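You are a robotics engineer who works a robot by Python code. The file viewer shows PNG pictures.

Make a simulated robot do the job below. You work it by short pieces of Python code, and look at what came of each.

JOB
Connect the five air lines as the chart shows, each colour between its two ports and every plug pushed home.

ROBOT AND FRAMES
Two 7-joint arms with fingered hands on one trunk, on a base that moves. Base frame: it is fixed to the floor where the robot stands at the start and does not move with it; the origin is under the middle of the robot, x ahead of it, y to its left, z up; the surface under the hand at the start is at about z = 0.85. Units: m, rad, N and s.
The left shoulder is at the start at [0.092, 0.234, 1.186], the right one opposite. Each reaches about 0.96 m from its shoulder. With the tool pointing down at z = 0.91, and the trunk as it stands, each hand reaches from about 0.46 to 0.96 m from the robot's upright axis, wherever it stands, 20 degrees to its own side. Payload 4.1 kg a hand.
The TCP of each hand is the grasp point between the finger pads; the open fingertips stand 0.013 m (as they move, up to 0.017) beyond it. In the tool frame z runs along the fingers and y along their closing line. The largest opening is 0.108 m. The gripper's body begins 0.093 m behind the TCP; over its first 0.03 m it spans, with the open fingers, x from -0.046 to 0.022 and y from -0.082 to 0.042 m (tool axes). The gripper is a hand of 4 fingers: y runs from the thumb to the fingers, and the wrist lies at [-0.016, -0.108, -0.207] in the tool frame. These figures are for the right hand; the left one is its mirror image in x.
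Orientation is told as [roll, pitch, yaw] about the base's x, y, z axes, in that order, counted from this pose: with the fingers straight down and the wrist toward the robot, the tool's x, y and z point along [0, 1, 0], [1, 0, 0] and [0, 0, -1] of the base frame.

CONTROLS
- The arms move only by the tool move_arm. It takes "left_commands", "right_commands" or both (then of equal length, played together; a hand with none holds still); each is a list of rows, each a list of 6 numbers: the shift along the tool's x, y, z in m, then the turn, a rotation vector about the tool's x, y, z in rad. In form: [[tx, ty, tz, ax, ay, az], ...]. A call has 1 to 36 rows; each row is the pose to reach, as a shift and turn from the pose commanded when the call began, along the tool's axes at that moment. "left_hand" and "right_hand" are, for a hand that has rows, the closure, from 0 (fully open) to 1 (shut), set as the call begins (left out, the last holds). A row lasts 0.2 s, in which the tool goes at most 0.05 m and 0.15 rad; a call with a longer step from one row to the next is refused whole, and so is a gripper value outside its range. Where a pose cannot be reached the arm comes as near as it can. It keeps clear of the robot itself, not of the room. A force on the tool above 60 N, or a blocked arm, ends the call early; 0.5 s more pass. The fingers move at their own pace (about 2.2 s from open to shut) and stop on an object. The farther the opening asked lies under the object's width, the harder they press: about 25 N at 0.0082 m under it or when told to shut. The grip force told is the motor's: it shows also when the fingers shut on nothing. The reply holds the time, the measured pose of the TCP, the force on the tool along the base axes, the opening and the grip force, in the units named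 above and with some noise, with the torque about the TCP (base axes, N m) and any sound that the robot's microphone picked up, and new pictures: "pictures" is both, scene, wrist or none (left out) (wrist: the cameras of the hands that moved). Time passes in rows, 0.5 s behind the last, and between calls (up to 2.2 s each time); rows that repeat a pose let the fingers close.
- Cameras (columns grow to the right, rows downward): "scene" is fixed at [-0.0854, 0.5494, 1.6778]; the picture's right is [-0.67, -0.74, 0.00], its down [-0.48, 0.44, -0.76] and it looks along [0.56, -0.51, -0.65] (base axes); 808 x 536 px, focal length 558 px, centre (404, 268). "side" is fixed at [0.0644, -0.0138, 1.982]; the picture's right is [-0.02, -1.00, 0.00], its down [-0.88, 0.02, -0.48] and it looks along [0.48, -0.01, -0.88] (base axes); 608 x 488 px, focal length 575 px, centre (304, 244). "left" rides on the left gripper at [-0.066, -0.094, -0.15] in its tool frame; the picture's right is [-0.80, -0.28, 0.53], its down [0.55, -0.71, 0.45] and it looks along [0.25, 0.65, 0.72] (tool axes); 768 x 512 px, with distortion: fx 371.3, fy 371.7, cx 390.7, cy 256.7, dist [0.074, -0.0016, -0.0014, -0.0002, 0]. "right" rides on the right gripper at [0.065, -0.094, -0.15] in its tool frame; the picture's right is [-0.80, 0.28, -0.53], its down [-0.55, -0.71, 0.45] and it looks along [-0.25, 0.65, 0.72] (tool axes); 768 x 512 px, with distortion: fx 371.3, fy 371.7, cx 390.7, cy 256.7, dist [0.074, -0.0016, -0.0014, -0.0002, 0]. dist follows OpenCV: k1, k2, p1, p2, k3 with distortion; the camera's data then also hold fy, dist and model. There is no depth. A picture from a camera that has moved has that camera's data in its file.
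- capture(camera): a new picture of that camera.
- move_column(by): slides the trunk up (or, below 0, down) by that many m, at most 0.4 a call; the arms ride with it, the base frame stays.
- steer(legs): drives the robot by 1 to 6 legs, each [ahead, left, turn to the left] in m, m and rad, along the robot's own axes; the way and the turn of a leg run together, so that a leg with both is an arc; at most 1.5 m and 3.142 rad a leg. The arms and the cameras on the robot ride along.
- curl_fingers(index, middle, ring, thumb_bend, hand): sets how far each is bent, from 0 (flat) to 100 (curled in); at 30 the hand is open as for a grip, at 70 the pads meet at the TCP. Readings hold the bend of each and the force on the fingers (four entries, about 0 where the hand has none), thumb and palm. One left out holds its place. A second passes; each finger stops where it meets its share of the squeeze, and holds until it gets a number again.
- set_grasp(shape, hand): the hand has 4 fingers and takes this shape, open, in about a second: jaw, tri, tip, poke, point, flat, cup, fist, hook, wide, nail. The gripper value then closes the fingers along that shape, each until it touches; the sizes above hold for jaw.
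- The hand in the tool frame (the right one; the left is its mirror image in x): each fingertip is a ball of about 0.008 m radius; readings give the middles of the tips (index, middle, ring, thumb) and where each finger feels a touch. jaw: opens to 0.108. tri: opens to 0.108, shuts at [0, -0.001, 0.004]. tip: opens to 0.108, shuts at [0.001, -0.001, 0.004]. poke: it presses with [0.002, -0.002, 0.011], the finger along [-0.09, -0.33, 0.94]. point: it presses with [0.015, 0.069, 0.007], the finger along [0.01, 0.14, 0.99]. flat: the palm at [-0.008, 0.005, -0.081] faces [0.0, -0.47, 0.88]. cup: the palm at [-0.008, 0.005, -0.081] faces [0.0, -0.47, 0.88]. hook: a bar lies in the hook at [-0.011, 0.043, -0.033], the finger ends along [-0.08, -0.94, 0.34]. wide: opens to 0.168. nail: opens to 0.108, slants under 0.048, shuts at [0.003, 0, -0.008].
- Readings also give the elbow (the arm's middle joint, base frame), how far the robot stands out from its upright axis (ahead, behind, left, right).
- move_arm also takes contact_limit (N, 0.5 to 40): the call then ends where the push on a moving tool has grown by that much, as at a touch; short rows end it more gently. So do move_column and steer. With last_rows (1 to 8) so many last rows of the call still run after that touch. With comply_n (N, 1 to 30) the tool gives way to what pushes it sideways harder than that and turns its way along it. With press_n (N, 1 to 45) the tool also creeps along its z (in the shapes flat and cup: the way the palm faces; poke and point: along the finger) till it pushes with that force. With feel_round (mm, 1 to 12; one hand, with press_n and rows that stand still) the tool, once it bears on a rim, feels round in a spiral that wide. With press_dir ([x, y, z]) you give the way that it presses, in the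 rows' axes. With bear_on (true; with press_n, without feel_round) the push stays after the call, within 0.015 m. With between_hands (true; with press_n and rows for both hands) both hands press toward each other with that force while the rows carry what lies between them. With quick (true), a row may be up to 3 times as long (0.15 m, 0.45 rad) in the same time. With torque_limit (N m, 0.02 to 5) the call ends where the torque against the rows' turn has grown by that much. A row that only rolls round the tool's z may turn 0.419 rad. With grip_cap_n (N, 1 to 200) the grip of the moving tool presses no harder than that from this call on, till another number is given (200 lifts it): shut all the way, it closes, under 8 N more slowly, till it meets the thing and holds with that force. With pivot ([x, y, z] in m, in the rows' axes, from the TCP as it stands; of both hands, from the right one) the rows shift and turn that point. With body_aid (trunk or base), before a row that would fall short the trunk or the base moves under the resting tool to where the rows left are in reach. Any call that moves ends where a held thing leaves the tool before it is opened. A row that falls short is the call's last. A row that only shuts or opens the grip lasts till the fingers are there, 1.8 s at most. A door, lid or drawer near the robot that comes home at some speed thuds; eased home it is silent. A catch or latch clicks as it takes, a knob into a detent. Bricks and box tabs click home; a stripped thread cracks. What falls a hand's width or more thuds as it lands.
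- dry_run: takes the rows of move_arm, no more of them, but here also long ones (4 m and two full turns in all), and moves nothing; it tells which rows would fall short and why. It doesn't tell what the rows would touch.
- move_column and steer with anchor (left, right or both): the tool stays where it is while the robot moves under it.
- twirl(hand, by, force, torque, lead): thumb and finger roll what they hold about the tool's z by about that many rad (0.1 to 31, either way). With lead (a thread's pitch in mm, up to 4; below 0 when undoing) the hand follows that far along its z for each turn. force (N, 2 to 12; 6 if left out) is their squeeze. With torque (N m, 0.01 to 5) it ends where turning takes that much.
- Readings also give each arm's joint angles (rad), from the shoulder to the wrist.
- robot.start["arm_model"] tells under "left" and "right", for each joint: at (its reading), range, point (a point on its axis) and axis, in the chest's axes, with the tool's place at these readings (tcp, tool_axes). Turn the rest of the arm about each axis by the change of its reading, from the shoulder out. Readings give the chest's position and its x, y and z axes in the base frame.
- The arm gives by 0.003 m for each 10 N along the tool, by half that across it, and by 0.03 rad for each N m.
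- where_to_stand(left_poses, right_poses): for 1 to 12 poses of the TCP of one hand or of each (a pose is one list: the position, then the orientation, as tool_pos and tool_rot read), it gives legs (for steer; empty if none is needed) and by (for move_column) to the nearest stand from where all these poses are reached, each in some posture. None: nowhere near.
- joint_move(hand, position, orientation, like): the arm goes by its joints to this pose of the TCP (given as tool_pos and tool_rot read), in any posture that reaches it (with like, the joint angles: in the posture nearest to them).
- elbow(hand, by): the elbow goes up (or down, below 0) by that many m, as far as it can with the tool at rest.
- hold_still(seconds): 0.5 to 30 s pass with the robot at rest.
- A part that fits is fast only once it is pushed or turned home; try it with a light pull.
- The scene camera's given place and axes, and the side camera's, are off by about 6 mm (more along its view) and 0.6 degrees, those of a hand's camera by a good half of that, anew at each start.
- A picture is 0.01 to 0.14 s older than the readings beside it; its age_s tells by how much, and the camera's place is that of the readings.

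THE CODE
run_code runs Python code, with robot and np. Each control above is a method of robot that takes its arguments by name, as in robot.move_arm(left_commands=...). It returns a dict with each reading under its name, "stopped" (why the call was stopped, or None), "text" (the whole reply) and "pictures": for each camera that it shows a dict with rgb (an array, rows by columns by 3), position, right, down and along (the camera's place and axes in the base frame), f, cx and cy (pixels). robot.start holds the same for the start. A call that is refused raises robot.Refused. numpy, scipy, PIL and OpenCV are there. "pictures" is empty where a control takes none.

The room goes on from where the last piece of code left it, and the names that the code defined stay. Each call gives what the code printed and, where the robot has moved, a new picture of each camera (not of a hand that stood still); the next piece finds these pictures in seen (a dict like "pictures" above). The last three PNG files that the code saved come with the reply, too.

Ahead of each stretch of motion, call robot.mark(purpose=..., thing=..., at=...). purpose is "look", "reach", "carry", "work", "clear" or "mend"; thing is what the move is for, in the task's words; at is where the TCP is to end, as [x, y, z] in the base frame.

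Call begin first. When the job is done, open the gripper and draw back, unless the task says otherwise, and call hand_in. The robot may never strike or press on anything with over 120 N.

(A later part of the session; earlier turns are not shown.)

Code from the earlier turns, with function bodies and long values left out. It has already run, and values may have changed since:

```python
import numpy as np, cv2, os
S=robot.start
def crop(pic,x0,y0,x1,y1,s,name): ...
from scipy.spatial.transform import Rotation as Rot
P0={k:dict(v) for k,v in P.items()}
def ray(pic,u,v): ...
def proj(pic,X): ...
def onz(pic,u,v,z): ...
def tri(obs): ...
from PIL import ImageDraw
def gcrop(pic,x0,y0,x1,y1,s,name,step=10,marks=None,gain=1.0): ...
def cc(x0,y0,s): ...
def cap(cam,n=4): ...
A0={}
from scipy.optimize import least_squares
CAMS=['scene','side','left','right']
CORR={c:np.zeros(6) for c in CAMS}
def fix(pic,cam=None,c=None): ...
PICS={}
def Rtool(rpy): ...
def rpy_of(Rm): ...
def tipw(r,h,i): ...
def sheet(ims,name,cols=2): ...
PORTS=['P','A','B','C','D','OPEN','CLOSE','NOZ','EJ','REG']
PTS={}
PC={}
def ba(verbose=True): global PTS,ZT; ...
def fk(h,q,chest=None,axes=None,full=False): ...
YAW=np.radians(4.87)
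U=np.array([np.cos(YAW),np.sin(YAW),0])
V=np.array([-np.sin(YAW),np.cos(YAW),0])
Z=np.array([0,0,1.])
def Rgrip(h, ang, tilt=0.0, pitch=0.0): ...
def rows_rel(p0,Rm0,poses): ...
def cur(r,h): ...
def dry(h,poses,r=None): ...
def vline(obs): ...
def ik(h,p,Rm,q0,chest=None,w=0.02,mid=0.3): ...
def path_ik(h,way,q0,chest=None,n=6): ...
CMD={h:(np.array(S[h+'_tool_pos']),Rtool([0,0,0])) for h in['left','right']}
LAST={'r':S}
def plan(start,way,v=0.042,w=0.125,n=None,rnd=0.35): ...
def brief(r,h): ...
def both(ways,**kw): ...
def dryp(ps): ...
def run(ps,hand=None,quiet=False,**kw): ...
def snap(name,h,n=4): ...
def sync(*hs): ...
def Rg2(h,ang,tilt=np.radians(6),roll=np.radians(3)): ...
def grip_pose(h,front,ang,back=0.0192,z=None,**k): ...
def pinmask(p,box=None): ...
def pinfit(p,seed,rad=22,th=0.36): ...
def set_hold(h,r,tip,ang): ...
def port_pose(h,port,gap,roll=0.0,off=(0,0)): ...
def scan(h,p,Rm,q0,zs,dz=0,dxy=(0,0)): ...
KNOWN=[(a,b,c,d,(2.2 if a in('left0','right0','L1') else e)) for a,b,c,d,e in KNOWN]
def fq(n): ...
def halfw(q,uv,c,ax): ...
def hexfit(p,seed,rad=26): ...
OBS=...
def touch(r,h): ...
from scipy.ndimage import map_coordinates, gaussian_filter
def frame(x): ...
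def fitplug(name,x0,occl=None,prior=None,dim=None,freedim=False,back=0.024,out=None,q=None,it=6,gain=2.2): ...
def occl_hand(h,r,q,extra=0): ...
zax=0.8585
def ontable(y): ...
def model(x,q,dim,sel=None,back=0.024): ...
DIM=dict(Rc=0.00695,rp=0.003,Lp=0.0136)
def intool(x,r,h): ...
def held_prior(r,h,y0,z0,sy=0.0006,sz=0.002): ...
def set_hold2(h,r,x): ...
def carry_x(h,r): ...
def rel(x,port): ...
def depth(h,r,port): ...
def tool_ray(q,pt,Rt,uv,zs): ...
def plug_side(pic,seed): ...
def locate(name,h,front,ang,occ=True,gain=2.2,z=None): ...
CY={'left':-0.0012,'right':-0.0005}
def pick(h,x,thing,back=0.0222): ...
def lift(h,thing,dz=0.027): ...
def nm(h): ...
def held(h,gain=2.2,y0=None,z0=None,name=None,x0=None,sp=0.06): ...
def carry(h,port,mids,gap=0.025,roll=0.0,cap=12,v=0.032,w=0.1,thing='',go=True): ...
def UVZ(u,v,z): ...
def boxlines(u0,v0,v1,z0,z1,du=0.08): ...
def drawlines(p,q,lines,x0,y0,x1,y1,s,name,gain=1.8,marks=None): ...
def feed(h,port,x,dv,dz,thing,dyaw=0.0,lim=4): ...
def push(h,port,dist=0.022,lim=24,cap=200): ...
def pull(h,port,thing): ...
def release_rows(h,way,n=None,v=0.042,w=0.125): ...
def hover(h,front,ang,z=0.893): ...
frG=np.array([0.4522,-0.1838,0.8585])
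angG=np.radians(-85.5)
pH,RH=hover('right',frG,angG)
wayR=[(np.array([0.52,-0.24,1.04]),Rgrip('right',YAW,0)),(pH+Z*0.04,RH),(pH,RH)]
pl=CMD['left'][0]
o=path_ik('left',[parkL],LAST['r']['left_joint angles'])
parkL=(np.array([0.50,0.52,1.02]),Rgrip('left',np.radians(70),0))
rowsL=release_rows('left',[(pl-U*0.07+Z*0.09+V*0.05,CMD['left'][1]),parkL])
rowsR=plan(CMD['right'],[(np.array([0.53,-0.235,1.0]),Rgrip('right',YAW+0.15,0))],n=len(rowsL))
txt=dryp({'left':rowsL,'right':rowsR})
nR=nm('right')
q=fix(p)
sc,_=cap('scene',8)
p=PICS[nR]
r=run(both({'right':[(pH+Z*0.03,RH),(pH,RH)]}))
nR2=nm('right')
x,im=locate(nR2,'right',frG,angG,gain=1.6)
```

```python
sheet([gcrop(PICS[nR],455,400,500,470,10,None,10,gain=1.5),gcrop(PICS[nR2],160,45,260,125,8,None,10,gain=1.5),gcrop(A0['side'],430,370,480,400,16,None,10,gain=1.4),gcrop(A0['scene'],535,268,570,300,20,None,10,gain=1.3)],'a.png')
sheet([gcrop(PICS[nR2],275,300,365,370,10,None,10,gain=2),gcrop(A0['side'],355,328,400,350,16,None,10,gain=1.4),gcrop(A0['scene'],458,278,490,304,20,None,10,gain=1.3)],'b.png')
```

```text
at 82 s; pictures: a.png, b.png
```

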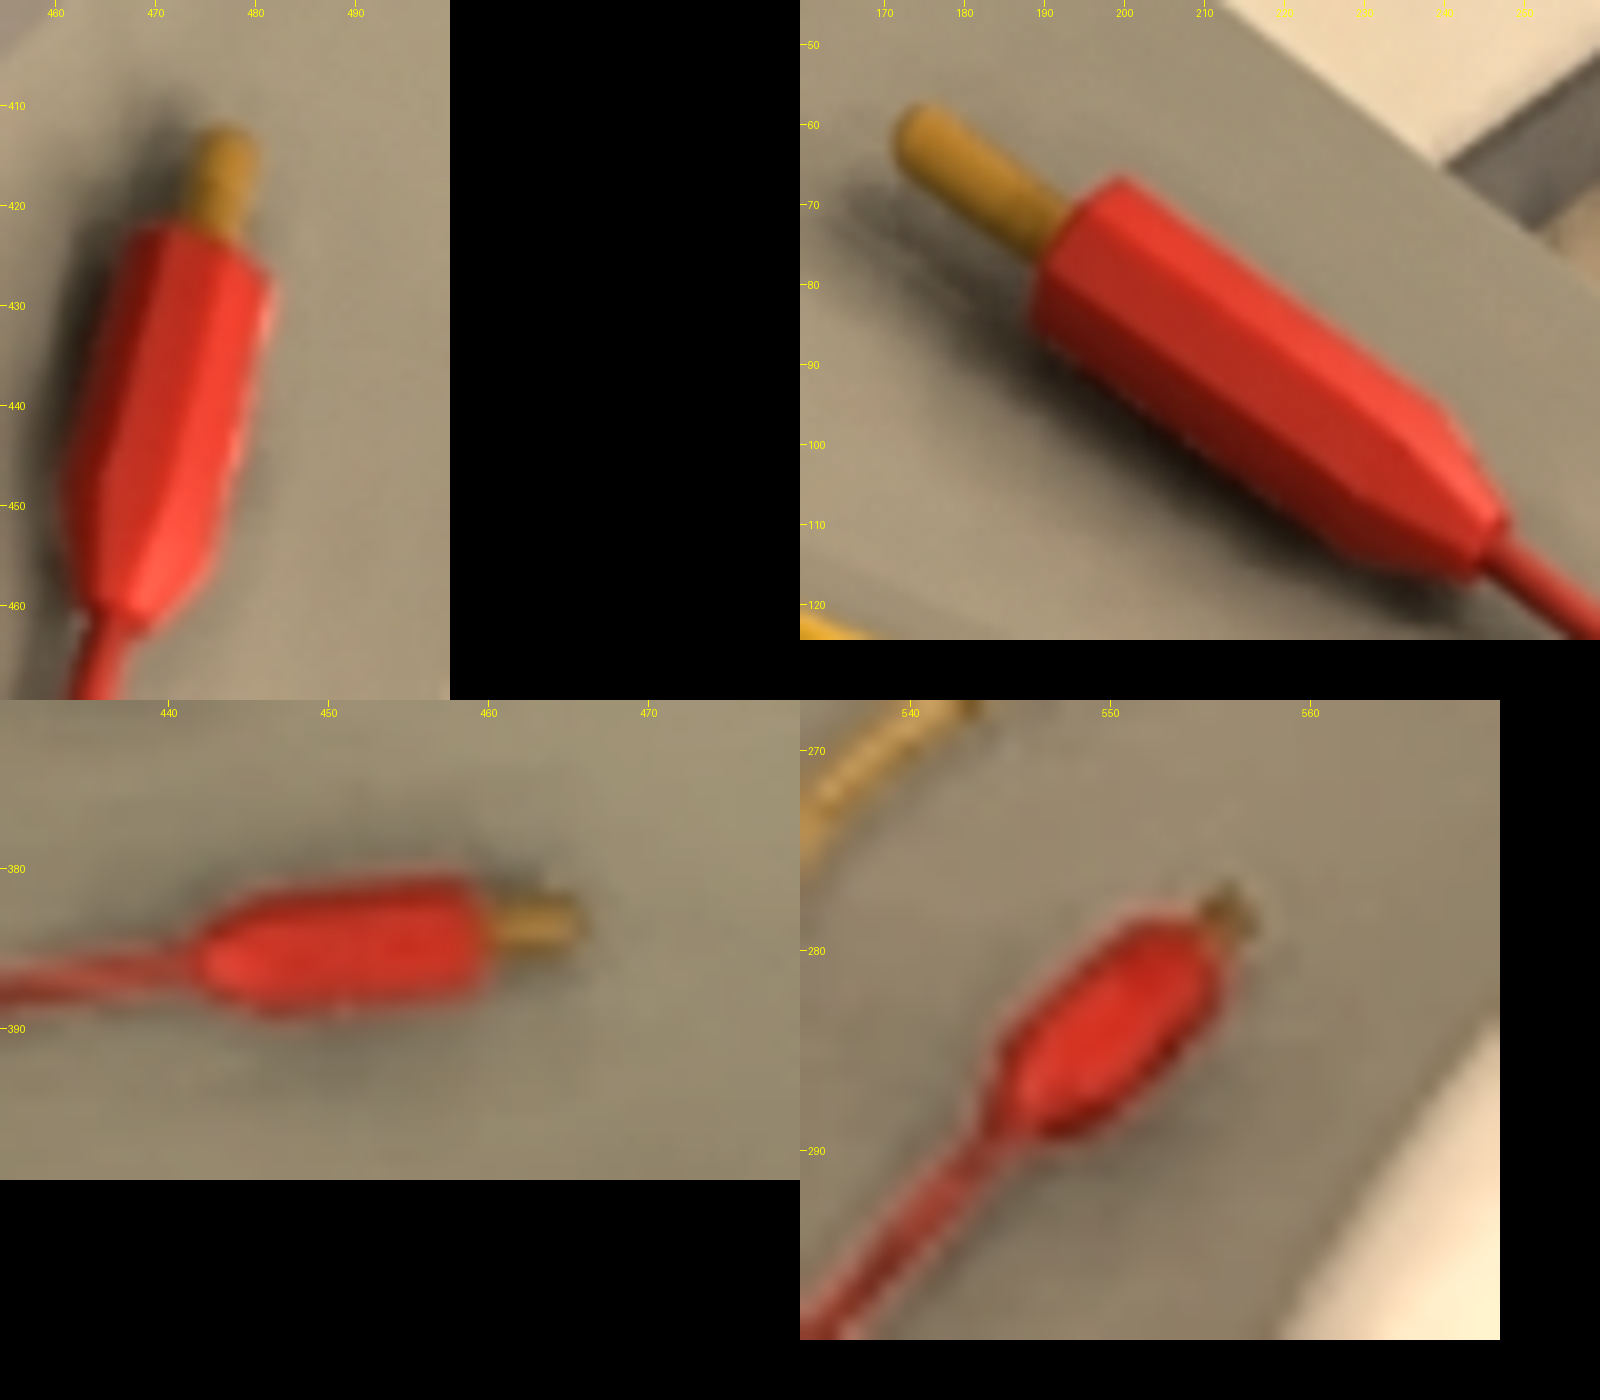

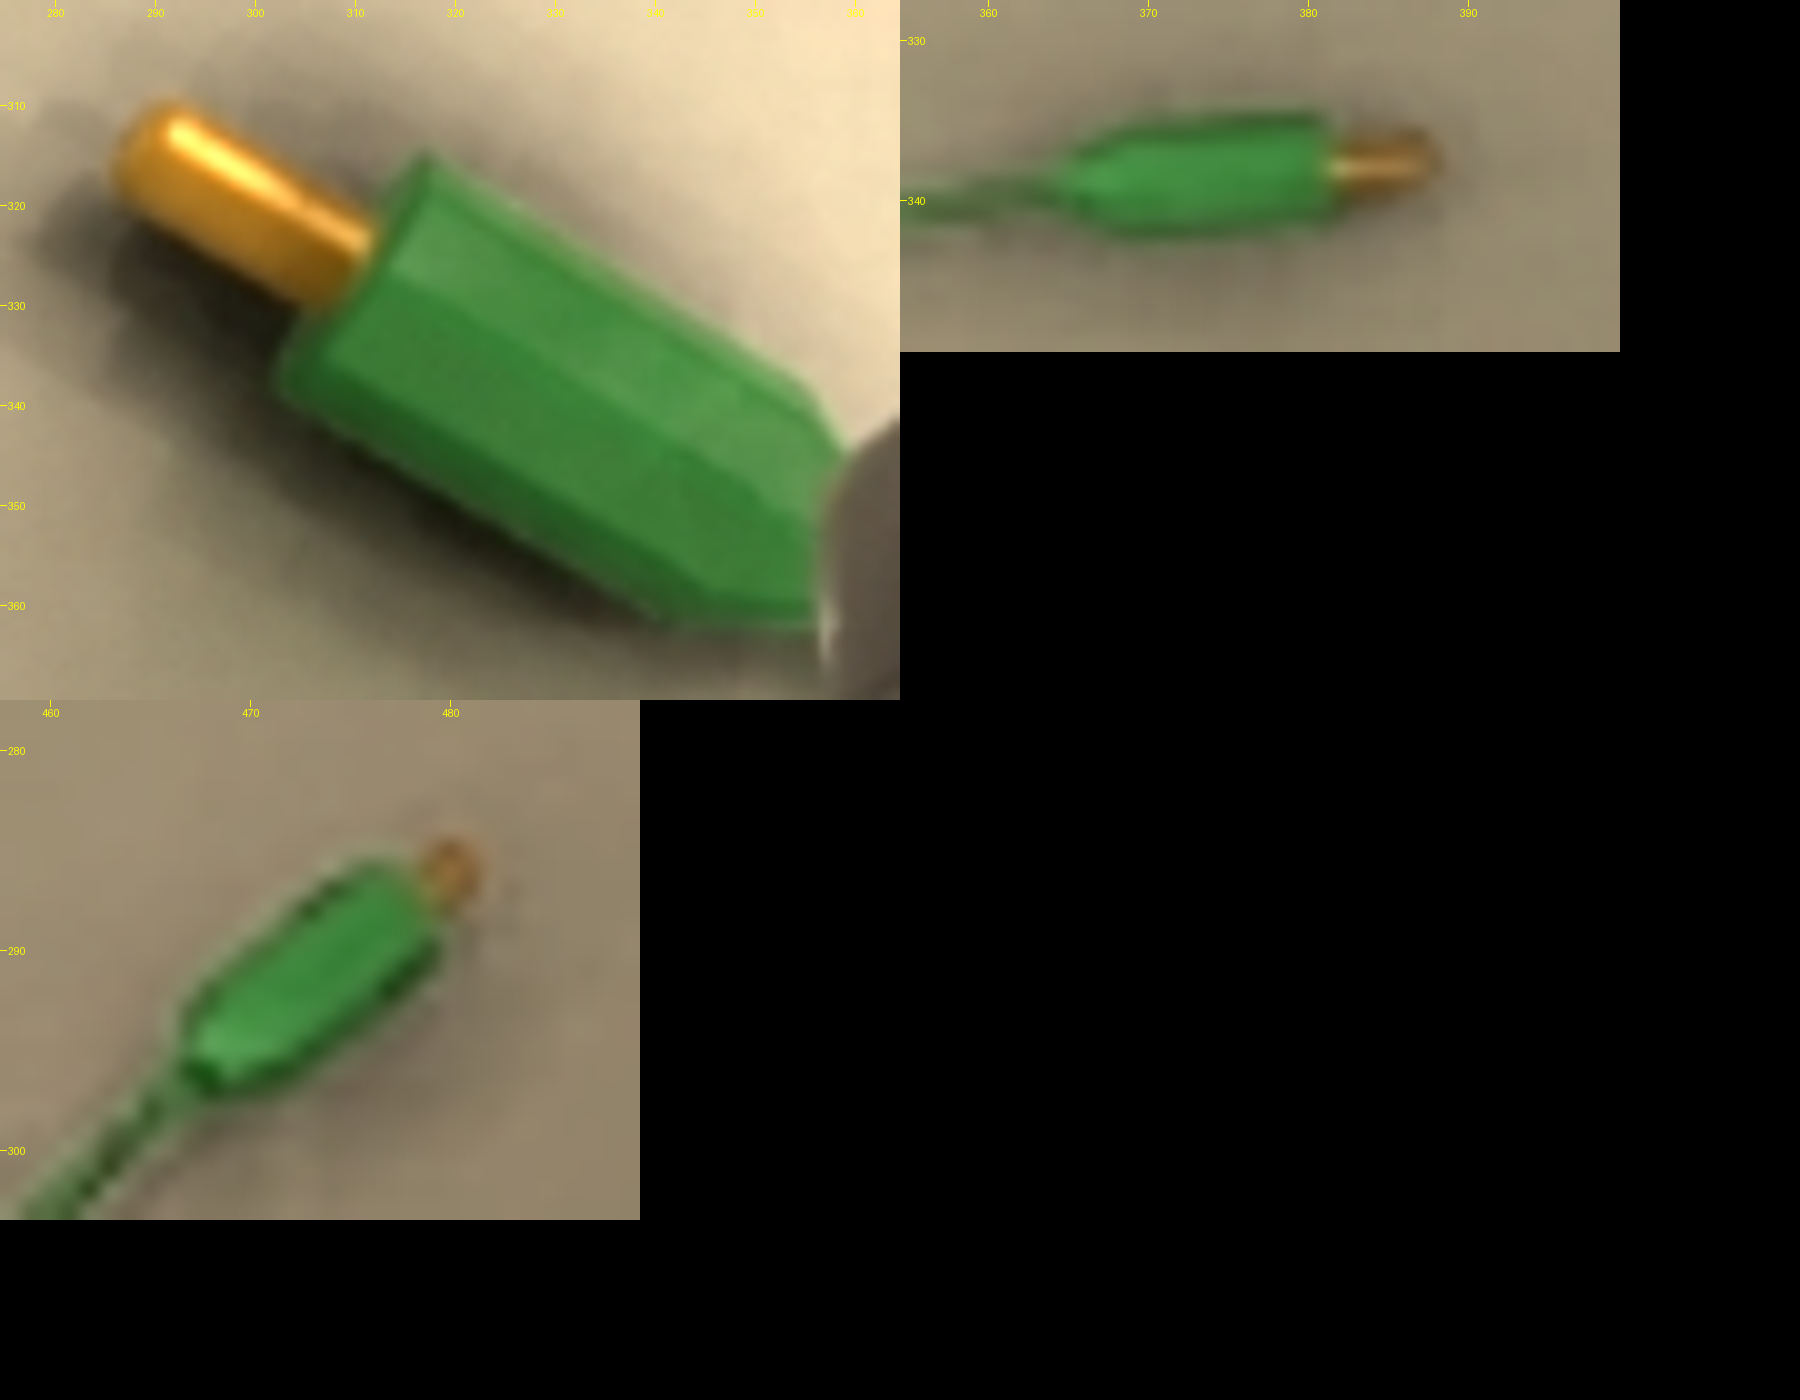

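```python
import inspect
OBS=[o for o in OBS if o[1]!='greenR_tip']
OBS+=[(nR,'OPEN',21.5,183.3,.5),(nR,'CLOSE',104.2,149,.5),(nR,'NOZ',225,97,.4),
(nR,'greenR_tip',323.2,495,1.),(nR2,'greenR_tip',287.8,313,.8),('side0','greenR_tip',388,337.4,.5),('scene0','greenR_tip',480.8,285.5,.6),
(nR,'redR_tip',477.6,413.7,.8),(nR2,'redR_tip',173.3,60.6,.8),('side0','redR_tip',465.8,383.5,.5),('scene0','redR_tip',556.3,277.6,.6),
(nR,'redR_rear',466,461,.8),(nR2,'redR_rear',245,112.5,.8),('side0','redR_rear',441.7,386,.6),('scene0','redR_rear',544.5,289.2,.6),
(nR,'nz_fl_bot',188.5,148,1.),(nR,'nz_bl_top',145,14.5,1.5)]
KNOWN+=[(nR,tipw(PICS[nR]['r'],'right',0),394.8,285.8,2.0),('L5',tipw(PICS['L5']['r'],'left',0),380.5,303.5,2.0),('L14',tipw(PICS['L14']['r'],'left',0),378,298.5,2.0)]
for nme,ks in [('L6','PABCD'),('L7','ABCD'),('L13','AB'),('L17','AB'),('L18','PABD')]:
    for k in ks:
        pr=proj(fix(PICS[nme]),PTS[k]);c=hexfit(PICS[nme],pr,rad=15 if nme=='L18' else 26)
        if np.linalg.norm(c-pr)<5: OBS.append((nme,k,*c,.5))
        else: print('skip',nme,k,pr,c)
def ba(verbose=True,sp=0.0007,sr=0.0018):
    global PTS,ZT
    names=sorted({o[1] for o in OBS})
    names=[n for n in names if len({o[0] for o in OBS if o[1]==n})>=2]
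    used=[k for k in PICS if any(o[0]==k for o in OBS) or any(o[0]==k for o in KNOWN)]
    hp=[k for k in used if PICS[k]['cam'] in('left','right')]
    X0=np.array([PTS[n] if n in PTS else tri([(fix(PICS[o[0]]),o[2],o[3]) for o in OBS if o[1]==n])[0] for n in names])
    x0=np.concatenate([np.concatenate([CORR[c] for c in CAMS]),[0.852],np.concatenate([PC.get(k,np.zeros(6)) for k in hp]),X0.ravel()])
    idx={n:i for i,n in enumerate(names)}
    byp={k:[o for o in OBS if o[0]==k and o[1] in idx] for k in used};byk={k:[o for o in KNOWN if o[0]==k] for k in used}
    def res(x,split=False):
        C={c:x[6*i:6*i+6] for i,c in enumerate(CAMS)};zt=x[24]
        pc={k:x[25+6*i:31+6*i] for i,k in enumerate(hp)}
        X=x[25+6*len(hp):].reshape(-1,3);r=[];info=[]
        for k in used:
            p=PICS[k]
            if byp[k]:
                q=fix(p,c=C[p['cam']]+pc.get(k,0))
                e=np.atleast_2d(proj(q,X[[idx[o[1]] for o in byp[k]]]))-np.array([o[2:4] for o in byp[k]])
                r.append((e/np.array([o[4] for o in byp[k]])[:,None]).ravel())
                if split: info+=[(k,o[1],ee.round(1)) for o,ee in zip(byp[k],e)]
            if byk[k]:
                q=fix(p,c=C[p['cam']])
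                e=np.atleast_2d(proj(q,np.array([o[1] for o in byk[k]])))-np.array([o[2:4] for o in byk[k]])
                r.append((e/np.array([o[4] for o in byk[k]])[:,None]).ravel())
                if split: info+=[(k,'known',ee.round(1)) for ee in e]
        for c in CAMS: r.append(C[c]/(np.array([.006,.006,.01,.01,.01,.01])*(1 if c in('scene','side') else 0.6)))
        for k in hp: r.append(pc[k]/np.array([sp]*3+[sr]*3))
        r.append(np.array([(X[idx[n]][2]-zt)/0.001 for n in names if n.endswith('_bot')]))
        r.append(np.array([(X[idx[n]][2]-zt-0.0065)/0.0007 for n in names if n.endswith(('R_tip','L_tip','_rear','_front'))]))
        r.append([(zt-0.852)/0.001])
        r.append(np.array([(X[idx[n]][2]-X[idx['B']][2])/0.0002 for n in PORTS if n!='B']))
        ya=np.arctan2(*(X[idx['NOZ']]-X[idx['REG']])[:2]*[1,-1]);u_=np.array([np.cos(ya),np.sin(ya),0])
        r.append(np.array([((X[idx[n]]-X[idx['B']])@u_)/0.0002 for n in PORTS if n!='B']))
        for a,b,c in ['PAB','ABC','BCD']: r.append((X[idx[a]]+X[idx[c]]-2*X[idx[b]])/0.0003)
        for a,b in [('vb_fl_bot','vb_fl_top'),('vb_fr_bot','vb_fr_top'),('ej_fl_bot','ej_fl_top'),('gr_fl_bot','gr_fl_top')]:
            r.append((X[idx[a]]-X[idx[b]])[:2]/0.001)
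        if split: return C,zt,pc,X,info,ya
        return np.concatenate(r)
    sol=least_squares(res,x0,loss='soft_l1',f_scale=2,x_scale=0.001,max_nfev=25)
    C,ZT,pc,X,info,ya=res(sol.x,True)
    CORR.update(C);PC.update(pc);PTS={n:X[i] for n,i in idx.items()}
    print('cost',sol.cost,len(sol.fun),'zt',round(ZT,4),'yaw',np.degrees(ya))
    for c in CAMS: print(c,(C[c]*1000).round(1))
    for n in PORTS: print(n,PTS[n].round(4),round(PTS[n]@U,4),round(PTS[n]@V,4))
    print([i for i in info if np.abs(i[2]).max()>1.5]);print({k:(v*1000).round(1).tolist() for k,v in pc.items()})
ba()
x,im=locate(nR2,'right',frG,angG,gain=1.6);im.save('b.png');print(PTS['greenR_tip'],onz(fix(PICS[nR2]),309.8,326.3,zax))
```

```text
cost 45.1453798707564 495 zt 0.8519 yaw 4.786486311873369
scene [ 4.3 -9.4 -6.5 -1.7 10.8 -1.6]
side [ 2.7 -1.3  5.7 -4.6  2.   0.9]
left [-1.9 -2.   6.1  5.7 -5.5 -1.6]
right [ 4.9  2.2 -1.1 -1.   0.7  1.7]
P [0.6965 0.055  0.9031] 0.6987 -0.0043
A [0.6997 0.0172 0.9031] 0.6986 -0.0423
B [ 0.7029 -0.0206  0.9031] 0.6986 -0.0802
C [ 0.706  -0.0583  0.9031] 0.6985 -0.1181
D [ 0.7092 -0.0961  0.9031] 0.6985 -0.1559
OPEN [ 0.7184 -0.2052  0.9031] 0.6983 -0.2655
CLOSE [ 0.7224 -0.2528  0.9031] 0.6983 -0.3132
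NOZ [ 0.7316 -0.3627  0.9031] 0.6981 -0.4235
EJ [0.6867 0.1731 0.9031] 0.6989 0.1142
REG [0.6763 0.297  0.9031] 0.6991 0.2385
[('scene0', 'vb_fl_top', array([-1.6,  0.3])), ('left0', 'known', array([-0.5,  2.4])), ('right0', 'known', array([1.5, 1.8])), ('right0', 'known', array([3.4, 1.4])), ('L14', 'known', array([-2.3,  0. ])), ('R26', 'known', array([-2.7, -1. ]))]
{'left0': [0.2, 0.1, 0.2, -0.7, 0.2, -1.0], 'right0': [0.4, 0.5, 0.1, -1.6, 0.9, 0.0], 'L1': [-0.3, 0.0, -0.1, 0.2, -0.2, 0.6], 'L2': [0.1, -0.4, -0.5, 1.3, 0.1, 0.4], 'L4': [-0.4, -0.5, 0.3, 0.3, -0.7, -0.9], 'L5': [0.7, 0.1, 0.4, -0.2, 0.9, 0.8], 'L6': [0.1, 0.2, -0.1, -0.1, -0.4, 0.3], 'L7': [0.9, 0.0, 0.0, -0.0, 1.3, 0.4], 'L13': [0.0, -0.1, -0.0, 0.2, 0.1, -0.0], 'L14': [0.0, 0.0, -0.0, -0.0, -0.0, -0.0], 'L17': [-0.4, -1.2, 0.1, 1.4, -0.6, -0.8], 'L18': [0.0, -0.0, -0.1, 0.0, 0.1, -0.0], 'R26': [-0.5, 0.3, 0.0, 0.2, -1.3, -0.7], 'R27': [0.1, -1.3, -0.2, 1.7, 0.0, 0.8]}
R27 front [ 0.4565 -0.182   0.8585] yaw/pitch/roll [-85.5  -0.    4.1] sd [0.1 0.1 0.1] [0.5 0.2 1.4] n 135 rms 0.76 
in tool (array([ 0.0239, -0.0039,  0.0337]), array([1.    , 0.0008, 0.0046]))
[ 0.4548 -0.1965  0.8583] [ 0.4557 -0.1818  0.8585]
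at 82 s; pictures: b.png
```

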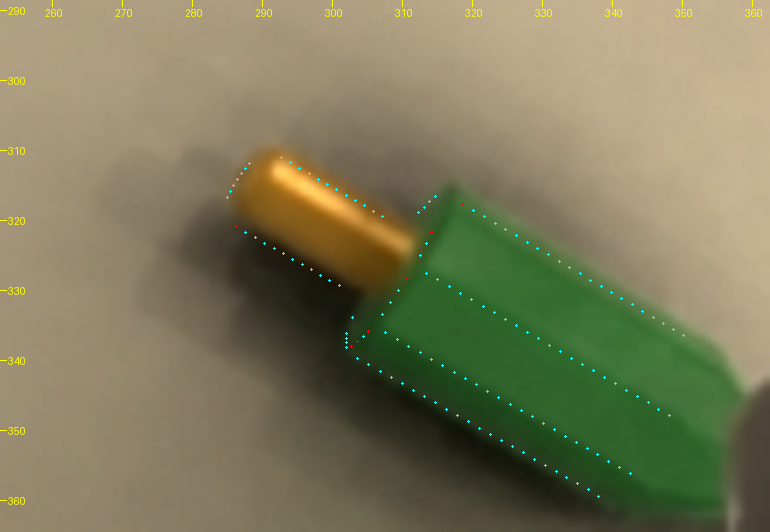

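```python
def fitplug(name,x0,occl=None,prior=None,dim=None,back=0.024,out=None,q=None,it=6,gain=2.2):
    p=PICS[name];q=q or fix(p);dim=dict(dim or DIM);x=np.array(x0,float)
    A=p['rgb'].astype(float);c0=proj(q,x[:3]).astype(int)
    patch=A[max(0,c0[1]-45):c0[1]+45,max(0,c0[0]-45):c0[0]+45].reshape(-1,3);b=np.median(patch/ (patch.sum(1,keepdims=True)+1),0);b/=np.linalg.norm(b)
    chroma=A-(A@b)[...,None]*b
    imgs=[[gaussian_filter(chroma[...,k],0.5)/7 for k in range(3)],[gaussian_filter(np.sqrt(A[...,k]+4),0.5) for k in range(3)]]
    for i in range(it):
        P3,T3,K,vis=model(x,q,dim,back=back);uv=proj(q,P3);t2=proj(q,P3+T3/np.linalg.norm(T3,axis=1)[:,None]*1e-4)-uv;t2/=np.linalg.norm(t2,axis=1)[:,None];nn=np.stack([-t2[:,1],t2[:,0]],1)
        if occl is not None: vis=vis&~occl(uv,P3)
        rg=[3.5,2.5,2,1.5,1.3,1.3,1.3,1.3][i];ss=np.arange(-rg-.25,rg+.26,0.125);G=[]
        for img in imgs:
            g=0
            for ch in img:
                sub=ch[max(0,c0[1]-90):c0[1]+90,max(0,c0[0]-90):c0[0]+90];oy,ox=max(0,c0[1]-90),max(0,c0[0]-90)
                pr=np.mean([map_coordinates(sub,[(uv[:,1,None]-oy+nn[:,1,None]*ss+t2[:,1,None]*d),(uv[:,0,None]-ox+nn[:,0,None]*ss+t2[:,0,None]*d)],order=3,mode='nearest') for d in(-.7,0,.7)],0)
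                g=g+np.gradient(pr,0.125,axis=1)**2
            G.append(np.sqrt(g))
        g=np.where(np.isin(K,[1,2])[:,None],G[1]*1.5,G[0]);k=np.argmax(g,1);off=ss[k];st=g.max(1);good=vis&(k>0)&(k<len(ss)-1)&(st>0.3)
        tgt=uv+nn*off[:,None];sg=np.array([0.3,0.5,0.6,0.4,0.35,0.35])[K]*np.maximum(1,0.8/np.maximum(st,.1))
        def res(y):
            e=((proj(q,model(y,q,dim,back=back)[0])-tgt)*nn).sum(1)/sg
            return np.r_[e[good]*0.5,prior(y) if prior else [],(y[:3]-x0[:3])/0.01,(y[3:6]-x0[3:6])/0.3]
        s=least_squares(res,x,loss='soft_l1',x_scale=[1e-3]*3+[.03]*3);x=s.x
    sd=np.sqrt(np.diag(np.linalg.inv(s.jac.T@s.jac)))
    print(name,'front',x[:3].round(4),'yaw/pitch/roll',np.degrees(x[3:]).round(1),'sd',(sd[:3]*1e3).round(1),np.degrees(sd[3:6]).round(1),'n',good.sum(),'rms',np.sqrt(np.mean(off[good]**2)).round(2))
    uv=proj(q,model(x,q,dim,back=back)[0]);c=proj(q,x[:3]);x0_,y0_=int(max(0,c[0]-55)),int(max(0,c[1]-38))
    im=gcrop(p,x0_,y0_,x0_+110,y0_+76,7,None,10,gain=gain);d=ImageDraw.Draw(im)
    for (a_,b_),gd,v_ in zip(uv,good,vis):
        if v_: X=(a_-x0_+.5)*7;Y=(b_-y0_+.5)*7;d.ellipse([X-1,Y-1,X+1,Y+1],fill=(0,255,255) if gd else (255,0,255))
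    return x,im,dim
def occl_hand(h,r,q,extra=0):
    c=[proj(q,tipw(r,h,i)) for i in(0,3)]
    def f(uv,P3):
        m=np.linalg.norm(uv-c[1],axis=1)<25+extra
        m|=np.linalg.norm(uv-c[0],axis=1)<21+extra
        m|=(uv[:,0]<378) if h=='left' else (uv[:,0]>385)
        return m
    return f
x,im0=locate(nR2,'right',frG,angG,gain=1.6)
CY['right']=-0.0012
r=pick('right',x,'green air line, right plug')
n0=nm('right');snap(n0,'right')
pt,Rt=cur(r,'right');x1,im1=locate(n0,'right',pt+Rt@np.array([0.0222,0,0]),x[3],gain=1.8)
r=lift('right','green air line plug to AIR GRIPPER OPEN')
x,im,n=held('right',gain=1.6)
sheet([im0,im1,im],'a.png')
```

```text
R27 front [ 0.4558 -0.1818  0.8585] yaw/pitch/roll [-86.4  -0.    1.9] sd [0.1 0.1 0.1] [0.4 0.2 1. ] n 138 rms 0.65
in tool (array([ 0.0237, -0.0032,  0.0336]), array([0.9999, 0.0165, 0.0044]))
right t 84.1 pos [ 0.4513 -0.1616  0.8514] rpy [  -0.1    0.1 -176.6] err mm [-1.9 -1.9  0.9] rot err [ 0.06 -0.05 -0.14] F [0.4, 1.2, 1.3] T [-0.04, 0.03, 0.0] w 0.0253 g 0.0
   q [1.557, 0.848, -1.932, 1.667, -0.923, 1.358, 0.761] elbow [0.4359, -0.4052, 1.2264] ff [1.2, 0.0, 0.0, 0.0, 0.1, 0.0]
   tips [[0.0018, 0.0199, -0.0082], [-0.01, -0.0036, -0.0515], [-0.0271, -0.0081, -0.0592], [-0.0003, -0.0214, -0.009]] stopped: None
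    ["right joints allow a turn about the tool's z of: [2.094, -5.236]"]
right t 86.4 pos [ 0.4519 -0.163   0.8495] rpy [  -0.1    0.1 -176.6] err mm [0. 0. 0.] rot err [ 0.06 -0.05 -0.14] F [-1.1, -0.9, 2.5] T [-0.03, -0.01, 0.0] w 0.01 g 5.3
   q [1.557, 0.845, -1.932, 1.663, -0.923, 1.36, 0.761] elbow [0.4352, -0.4029, 1.2248] ff [5.7, 0.0, 0.1, 0.0, 5.5, 0.1]
   tips [[0.0033, 0.0134, -0.0078], [-0.0091, -0.0031, -0.0617], [-0.0271, -0.0064, -0.0689], [0.0011, -0.0117, -0.0101]] stopped: None
    ["right joints allow a turn about the tool's z of: [2.094, -5.236]"]
[[0.0028, 0.0085, -0.0054], None, None, [0.0023, -0.0065, -0.0078]]
R28 front [ 0.4536 -0.1825  0.8585] yaw/pitch/roll [-85.5  -0.    1.9] sd [0.1 0.1 0.1] [0.8 0.2 1.9] n 75 rms 0.66
in tool (array([ 0.0196, -0.0006, -0.009 ]), array([ 0.9998, -0.0189, -0.0009]))
right t 87.6 pos [ 0.4533 -0.1609  0.8757] rpy [  -0.1    0.1 -176.6] err mm [ 1.4  2.1 -0.8] rot err [0. 0. 0.] F [0.3, 0.4, -0.4] T [0.02, -0.03, 0.0] w 0.0089 g 4.6
   q [1.592, 0.873, -1.913, 1.691, -0.904, 1.389, 0.775] elbow [0.4301, -0.4056, 1.2418] ff [4.4, 0.1, 0.1, 0.0, 4.3, 0.0]
   tips [[0.0033, 0.0134, -0.0078], [-0.0091, -0.0031, -0.0617], [-0.0271, -0.0064, -0.0689], [0.0015, -0.0121, -0.0079]] stopped: None
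    ["right joints allow a turn about the tool's z of: [2.094, -5.236]"]
[[0.0035, 0.008, -0.0082], None, None, [0.0022, -0.006, -0.0078]]
R29 front [ 0.4529 -0.1837  0.8841] yaw/pitch/roll [-86.1   0.3  -1.9] sd [0.5 0.2 0.7] [0.8 1.2 1.9] n 82 rms 0.4 z0 -0.008
in tool (array([ 0.0227,  0.0017, -0.0084]), array([ 0.9999, -0.0086, -0.007 ]), array([ 0.002 ,  0.0019, -0.0083]), np.float64(0.020689773478194735))
at 88 s; pictures: scene, right, side, a.png
```

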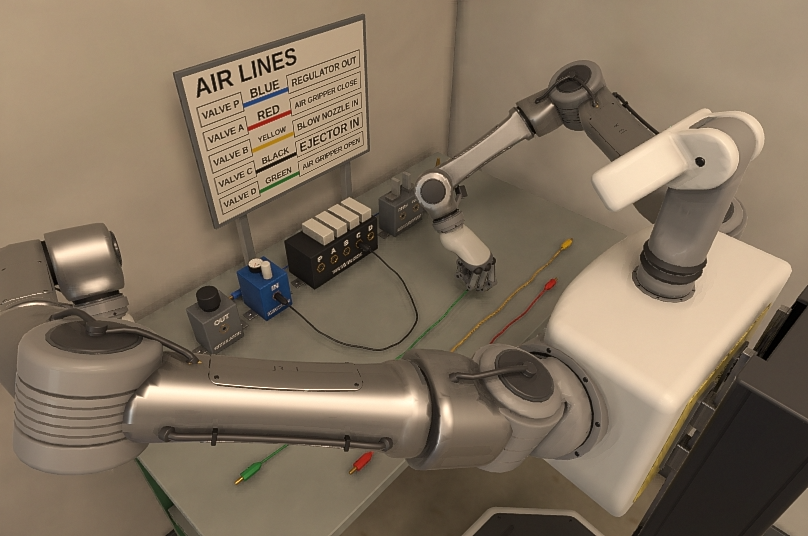

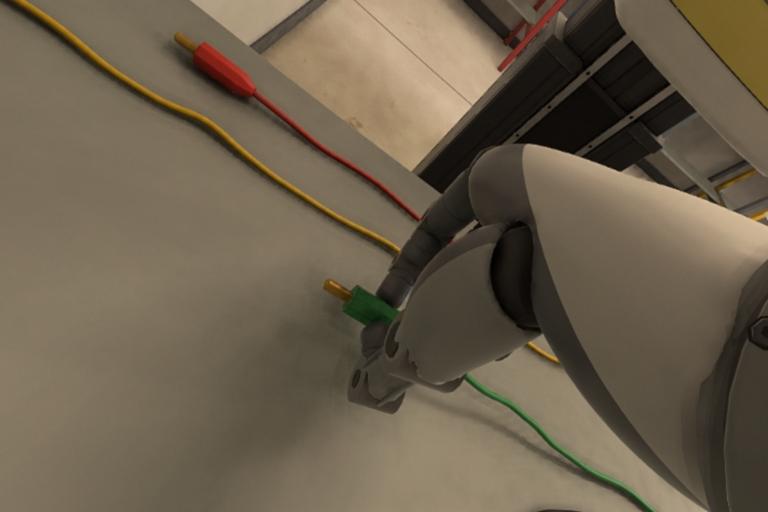

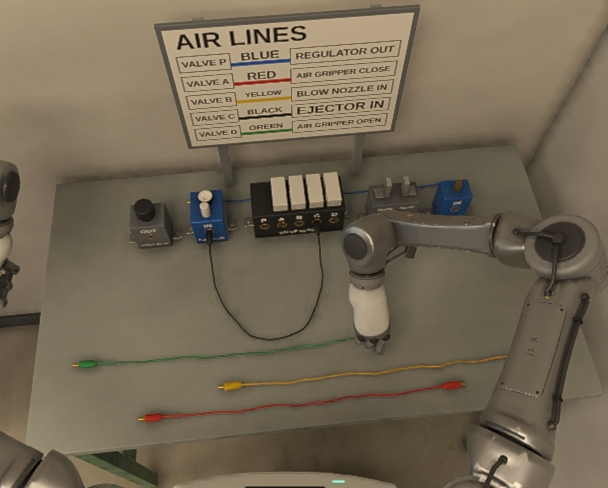

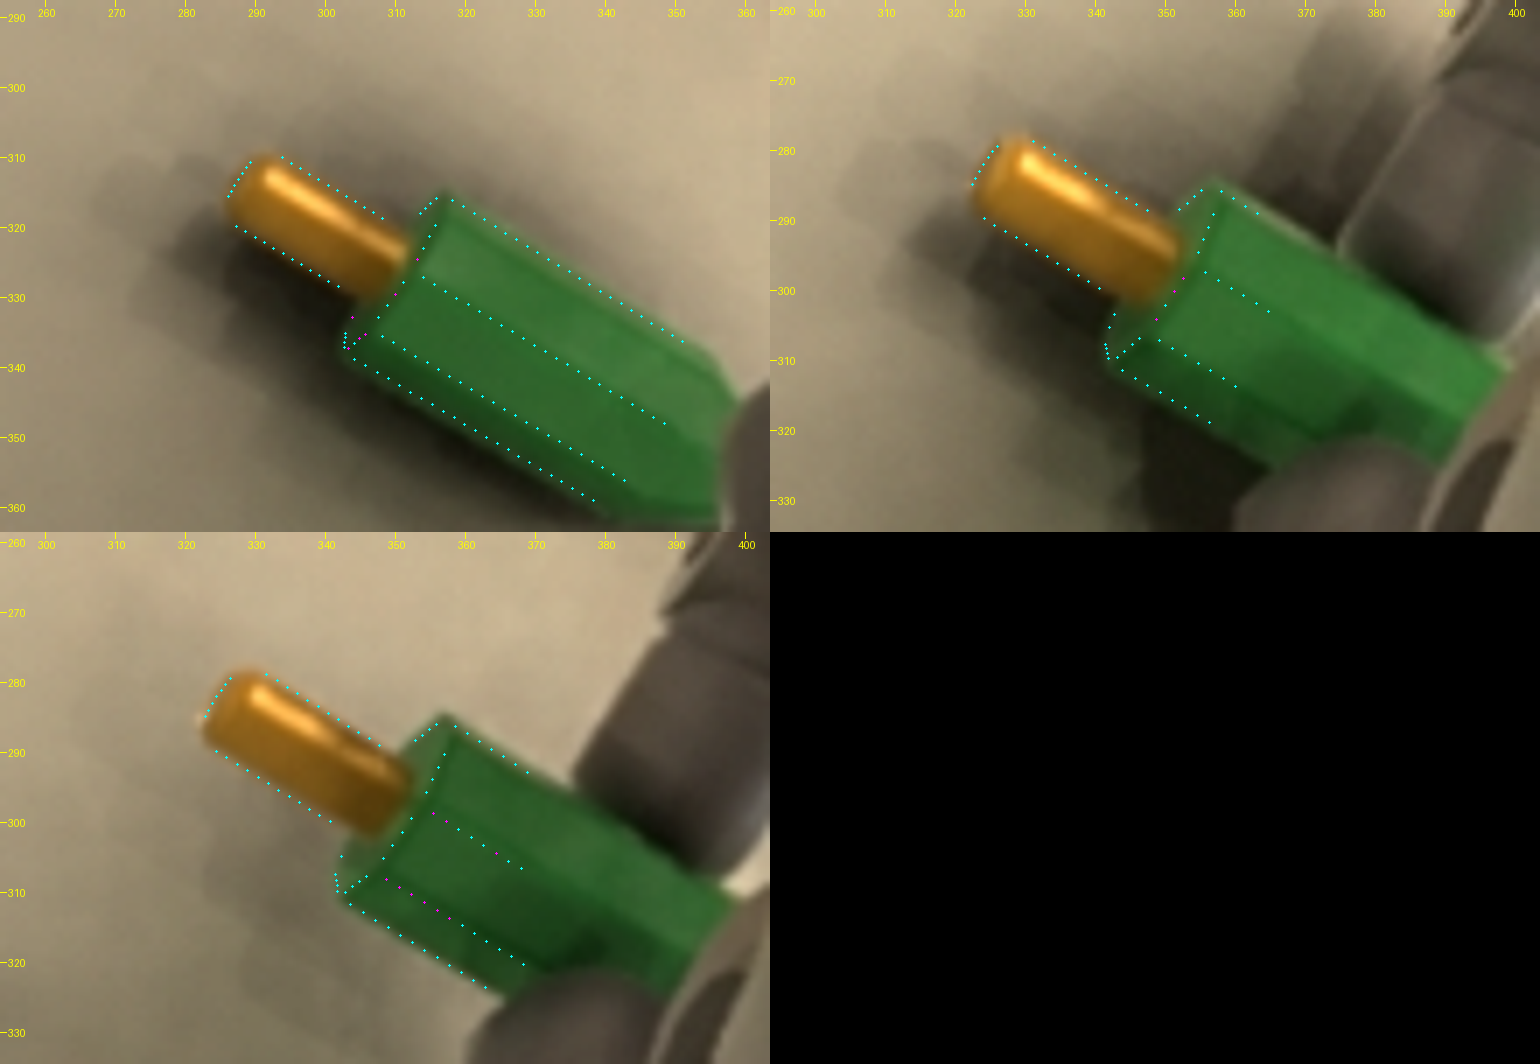

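```python
MOUNT={}
def camR(p):
    M=np.stack([p['right'],p['down'],p['along']],1);a,_,b=np.linalg.svd(M);return a@b
for h in('left','right'):
    pt,Rt=cur(S,h);p=P0[h];MOUNT[h]=(Rt.T@(p['position']-pt),Rt.T@camR(p));print(h,MOUNT[h][0],MOUNT[h][1].T.round(4).tolist())
def toolpose(p):
    t,M=MOUNT[p['cam']];Rt=camR(p)@M.T;return p['position']-Rt@t,Rt
for k,p in PICS.items():
    if p['cam'] in('left','right') and 'r' in p:
        a,b=toolpose(p);c,d=cur(p['r'],p['cam']);print(k,((a-c)*1000).round(1),(Rot.from_matrix(b@d.T).as_rotvec()*1000).round(1),p['spread'].max())
print(robot.capture(camera='right')['text'])
```

```text
left [-0.0674 -0.0938 -0.1493] [[-0.7963, -0.2856, 0.5333], [0.5514, -0.7053, 0.4456], [0.2489, 0.6488, 0.7191]]
right [ 0.0665 -0.0937 -0.1496] [[-0.7971, 0.2844, -0.5326], [-0.5505, -0.7048, 0.4475], [-0.2481, 0.6499, 0.7184]]
L1 [0.2 0.5 0.2] [-2.4 -0.3  4.1] 0.0
L2 [-0.1  2.2 -0.2] [ 0.4 -1.6  3.9] 0.0
L3 [-0.2  2.2 -0.2] [-0.7 -3.9  3.3] 0.0
L4 [-1.   2.1 -0.6] [-0.5 -2.9  1.2] 0.0
L5 [0.6 1.5 1.4] [ 1.5 -4.9  2.6] 0.0
L6 [-1.1  1.4 -0.2] [-2.2 -0.7  4.2] 0.0
L7 [-2.1  2.7  0.5] [-2.3 -0.6  2.4] 0.0
R1 [ 0.9 -0.8 -0.1] [ 0.8 -1.9 -0.5] 0.0
L8 [-2.1  2.7  0.5] [-2.3 -0.6  2.4] 0.0
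L9 [-2.8 -1.   1.7] [ 1.9 -0.6  1.6] 0.0
R2 [ 1.  -0.8 -0.2] [ 0.9 -2.2 -0.4] 0.0
L10 [-0.7 -1.3  1.3] [ 2.2  1.1 -1.1] 0.0
L11 [-1.2 -1.5  0.2] [ 1.7 -3.3  0.2] 0.0
L12 [-0.5 -1.8 -0.1] [ 2.4 -0.7  3. ] 0.0
L13 [-1.4 -0.  -0.6] [ 1.7 -0.3  3.1] 0.0
L14 [-1.2  0.6 -2.3] [-0.8 -1.3  1.3] 0.0
L15 [-0.4 -0.9  0. ] [ 2.2 -2.7  1.4] 0.0
L16 [ 0.2 -0.4 -1.6] [ 1.8 -1.9  4. ] 0.0
L17 [-1.4 -1.7 -0.9] [-0.5 -3.5  0.7] 0.0
L18 [-0.7  0.4 -0.6] [-3.9 -2.3  2.8] 0.0
L19 [ 1.5 -2.8 -0.3] [ 1.4 -0.8  3.3] 0.0
L21 [ 0.2 -2.9 -1.3] [-0.3  0.7  3. ] 0.0
L22 [ 0.3 -1.7 -0.1] [0.5 1.4 3.1] 0.0
L23 [-2.4 -0.8 -0.4] [ 2.6 -4.3  2.2] 0.0
L24 [-0.7 -0.5 -1.4] [0.1 0.4 1.9] 0.0
L25 [-1.1 -0.3 -0. ] [ 0.4 -3.4  1.1] 0.0
R26 [-2.7  0.7  0.9] [0.9 3.7 0. ] 0.0
R27 [ 0.9  1.9 -0. ] [ 1.5 -0.8 -2.2] 0.0
R28 [0.6 3.5 1.9] [ 0.4 -0.7  0.6] 0.0
R29 [-1.7  0.1  1.2] [0.6 0.5 0.9] 0.0
taken
at 88 s; pictures: none, as the robot has not moved
```

```python
for h in('left','right'):
    ts=[];Ms=[]
    for k,p in PICS.items():
        if p['cam'] in('left','right') and 'r' in p:
            pt,Rt=cur(p['r'],p['cam']);t=Rt.T@(p['position']-pt);M=Rt.T@camR(p)
            if p['cam']!=h: t=t*[-1,1,1];M=np.diag([-1,1,1])@M@np.diag([-1,1,1])
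            ts.append(t);Ms.append(M)
    MOUNT[h]=(np.mean(ts,0),Rot.from_matrix(np.array(Ms)).mean().as_matrix());print(MOUNT[h][0],np.std(ts,0))
def attach(p,r):
    h=p['cam'];a,b=toolpose(p);r2=dict(r);r2[h+'_tool_pos']=a.tolist();r2[h+'_tool_rot']=rpy_of(b).tolist();p['r']=r2;p['r_raw']=r
def snap(name,h,n=4):
    p,_=cap(h,n);attach(p,LAST['r']);PICS[name]=p;LAST['pic'+h]=p;return p
for k,p in PICS.items():
    if p['cam'] in('left','right') and 'r' in p and 'r_raw' not in p: attach(p,p['r'])
def sync(*hs):
    for h in hs:
        a,b=cur(LAST['r'],h);p=LAST.get('pic'+h)
        if p is not None and p['r_raw'] is LAST['r']:
            c,d=toolpose(p);a=(a+c)/2;b=Rot.from_matrix(np.array([b,d])).mean().as_matrix()
        CMD[h]=(a,b)
_held=held
def held(h,**k):
    if 'name' not in k: k['name']=nm(h);snap(k['name'],h)
    return _held(h,**k)
for k in ['R28','R29']: x,im,n=held('right',name=k,y0=0.0005,gain=1.6)
for k in ['L22','L23']: 
    try: held('left',name=k)
    except Exception as e: print(e)
CY['right']=0.0003
set_hold2('right',PICS['R29']['r'],x);LAST['picright']=PICS['R29']
r=carry('right','OPEN',[(0.50,-0.175,0.90,0.4)],gap=0.05,thing='green air line plug to AIR GRIPPER OPEN')
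def look(h,port,gain=1.6):
    n=nm(h);p=snap(n,h);x,im,n=held(h,name=n,x0=carry_x(h,p['r']),gain=gain);rel(x,port)
    q=fix(p);c=proj(q,PTS[port])
    im2=gcrop(p,c[0]-55,c[1]-38,c[0]+55,c[1]+38,7,None,10,gain=gain+0.4,marks=[c]);sheet([im,im2],'a.png');print('port predicted',c)
    return x,n
x,n=look('right','OPEN')
```

```text
[-0.0655 -0.094  -0.1494] [0.001  0.0008 0.0009]
[ 0.0655 -0.094  -0.1494] [0.001  0.0008 0.0009]
R28 front [ 0.4537 -0.1825  0.8584] yaw/pitch/roll [-85.5   0.8   4.8] sd [0.5 0.2 0.7] [1.  1.3 1.5] n 84 rms 0.55 z0 -0.0065
in tool (array([ 0.0219, -0.0003, -0.0067]), array([ 0.9997, -0.0167, -0.0156]), array([ 0.002 ,  0.0001, -0.0064]), np.float64(0.01988839944126223))
R29 front [ 0.453  -0.1837  0.8842] yaw/pitch/roll [-86.    0.1  -2.8] sd [0.6 0.2 0.9] [0.9 1.2 1.7] n 84 rms 0.43 z0 -0.008
in tool (array([ 0.0218, -0.0004, -0.0071]), array([ 1.    , -0.0071, -0.0042]), array([ 0.002 , -0.0003, -0.007 ]), np.float64(0.019792248412730175))
L22 front [0.5063 0.4428 0.8861] yaw/pitch/roll [91.5  1.4 -0.5] sd [0.4 0.2 0.7] [0.9 1.3 1.4] n 97 rms 0.53 z0 -0.0074
in tool (array([-0.0234, -0.0017, -0.008 ]), array([-0.9996, -0.0206, -0.0213]), array([-0.002 , -0.0013, -0.0075]), np.float64(0.02138988567213194))
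L23 front [0.6471 0.1699 0.8982] yaw/pitch/roll [ 8.8 -4.6  2.6] sd [0.3 0.4 0.7] [1.1 1.6 1.6] n 66 rms 0.54 z0 -0.0073
in tool (array([-0.0219, -0.0005, -0.0057]), array([-0.9958,  0.0523,  0.0755]), array([-0.002 , -0.0015, -0.0072]), np.float64(0.02000022109723647))
hold tip [ 0.0358 -0.0005 -0.0071] ax [ 1.     -0.0071 -0.0042]
18 every row is in reach [ 0.6329 -0.2128  0.8961] [ -0.2  -0.  -85.5]
right t 91.6 pos [ 0.6316 -0.2133  0.8964] rpy [ -0.2   0.1 -85.6] err mm [-1.3 -0.5  0.3] rot err [ 0.12 -0.   -0.06] F [0.0, -0.5, -0.3] T [0.0, -0.02, 0.02] w 0.0088 g 12.1
   q [1.749, 0.731, -1.944, 1.447, -1.6, 1.555, -0.649] elbow [0.4463, -0.3456, 1.2812] ff [11.2, 0.1, 0.0, 0.1, 11.3, 0.1]
   tips [[0.0014, 0.0136, -0.0084], [-0.0086, -0.0018, -0.0629], [-0.0274, -0.0045, -0.0711], [0.0016, -0.012, -0.0086]] stopped: None
    ["right joints allow a turn about the tool's z of: [4.189, -1.92]"]
[[0.0017, 0.0073, -0.0077], None, None, [0.0017, -0.0057, -0.0084]]
R30 front [ 0.654  -0.2099  0.9053] yaw/pitch/roll [5.7 2.6 3.1] sd [0.2 0.5 0.7] [0.8 1.2 1.1] n 94 rms 0.45 z0 -0.008
in tool (array([ 0.022 , -0.001 , -0.0087]), array([ 0.9986, -0.0207, -0.0484]), array([ 0.002 , -0.0006, -0.0077]), np.float64(0.019981804685751885))
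tip-port U,V,Z mm [-50.6   1.    2.8] yaw err 0.8 pitch 2.6
port predicted [221.334  218.9576]
at 92 s; pictures: scene, right, side, a.png
```

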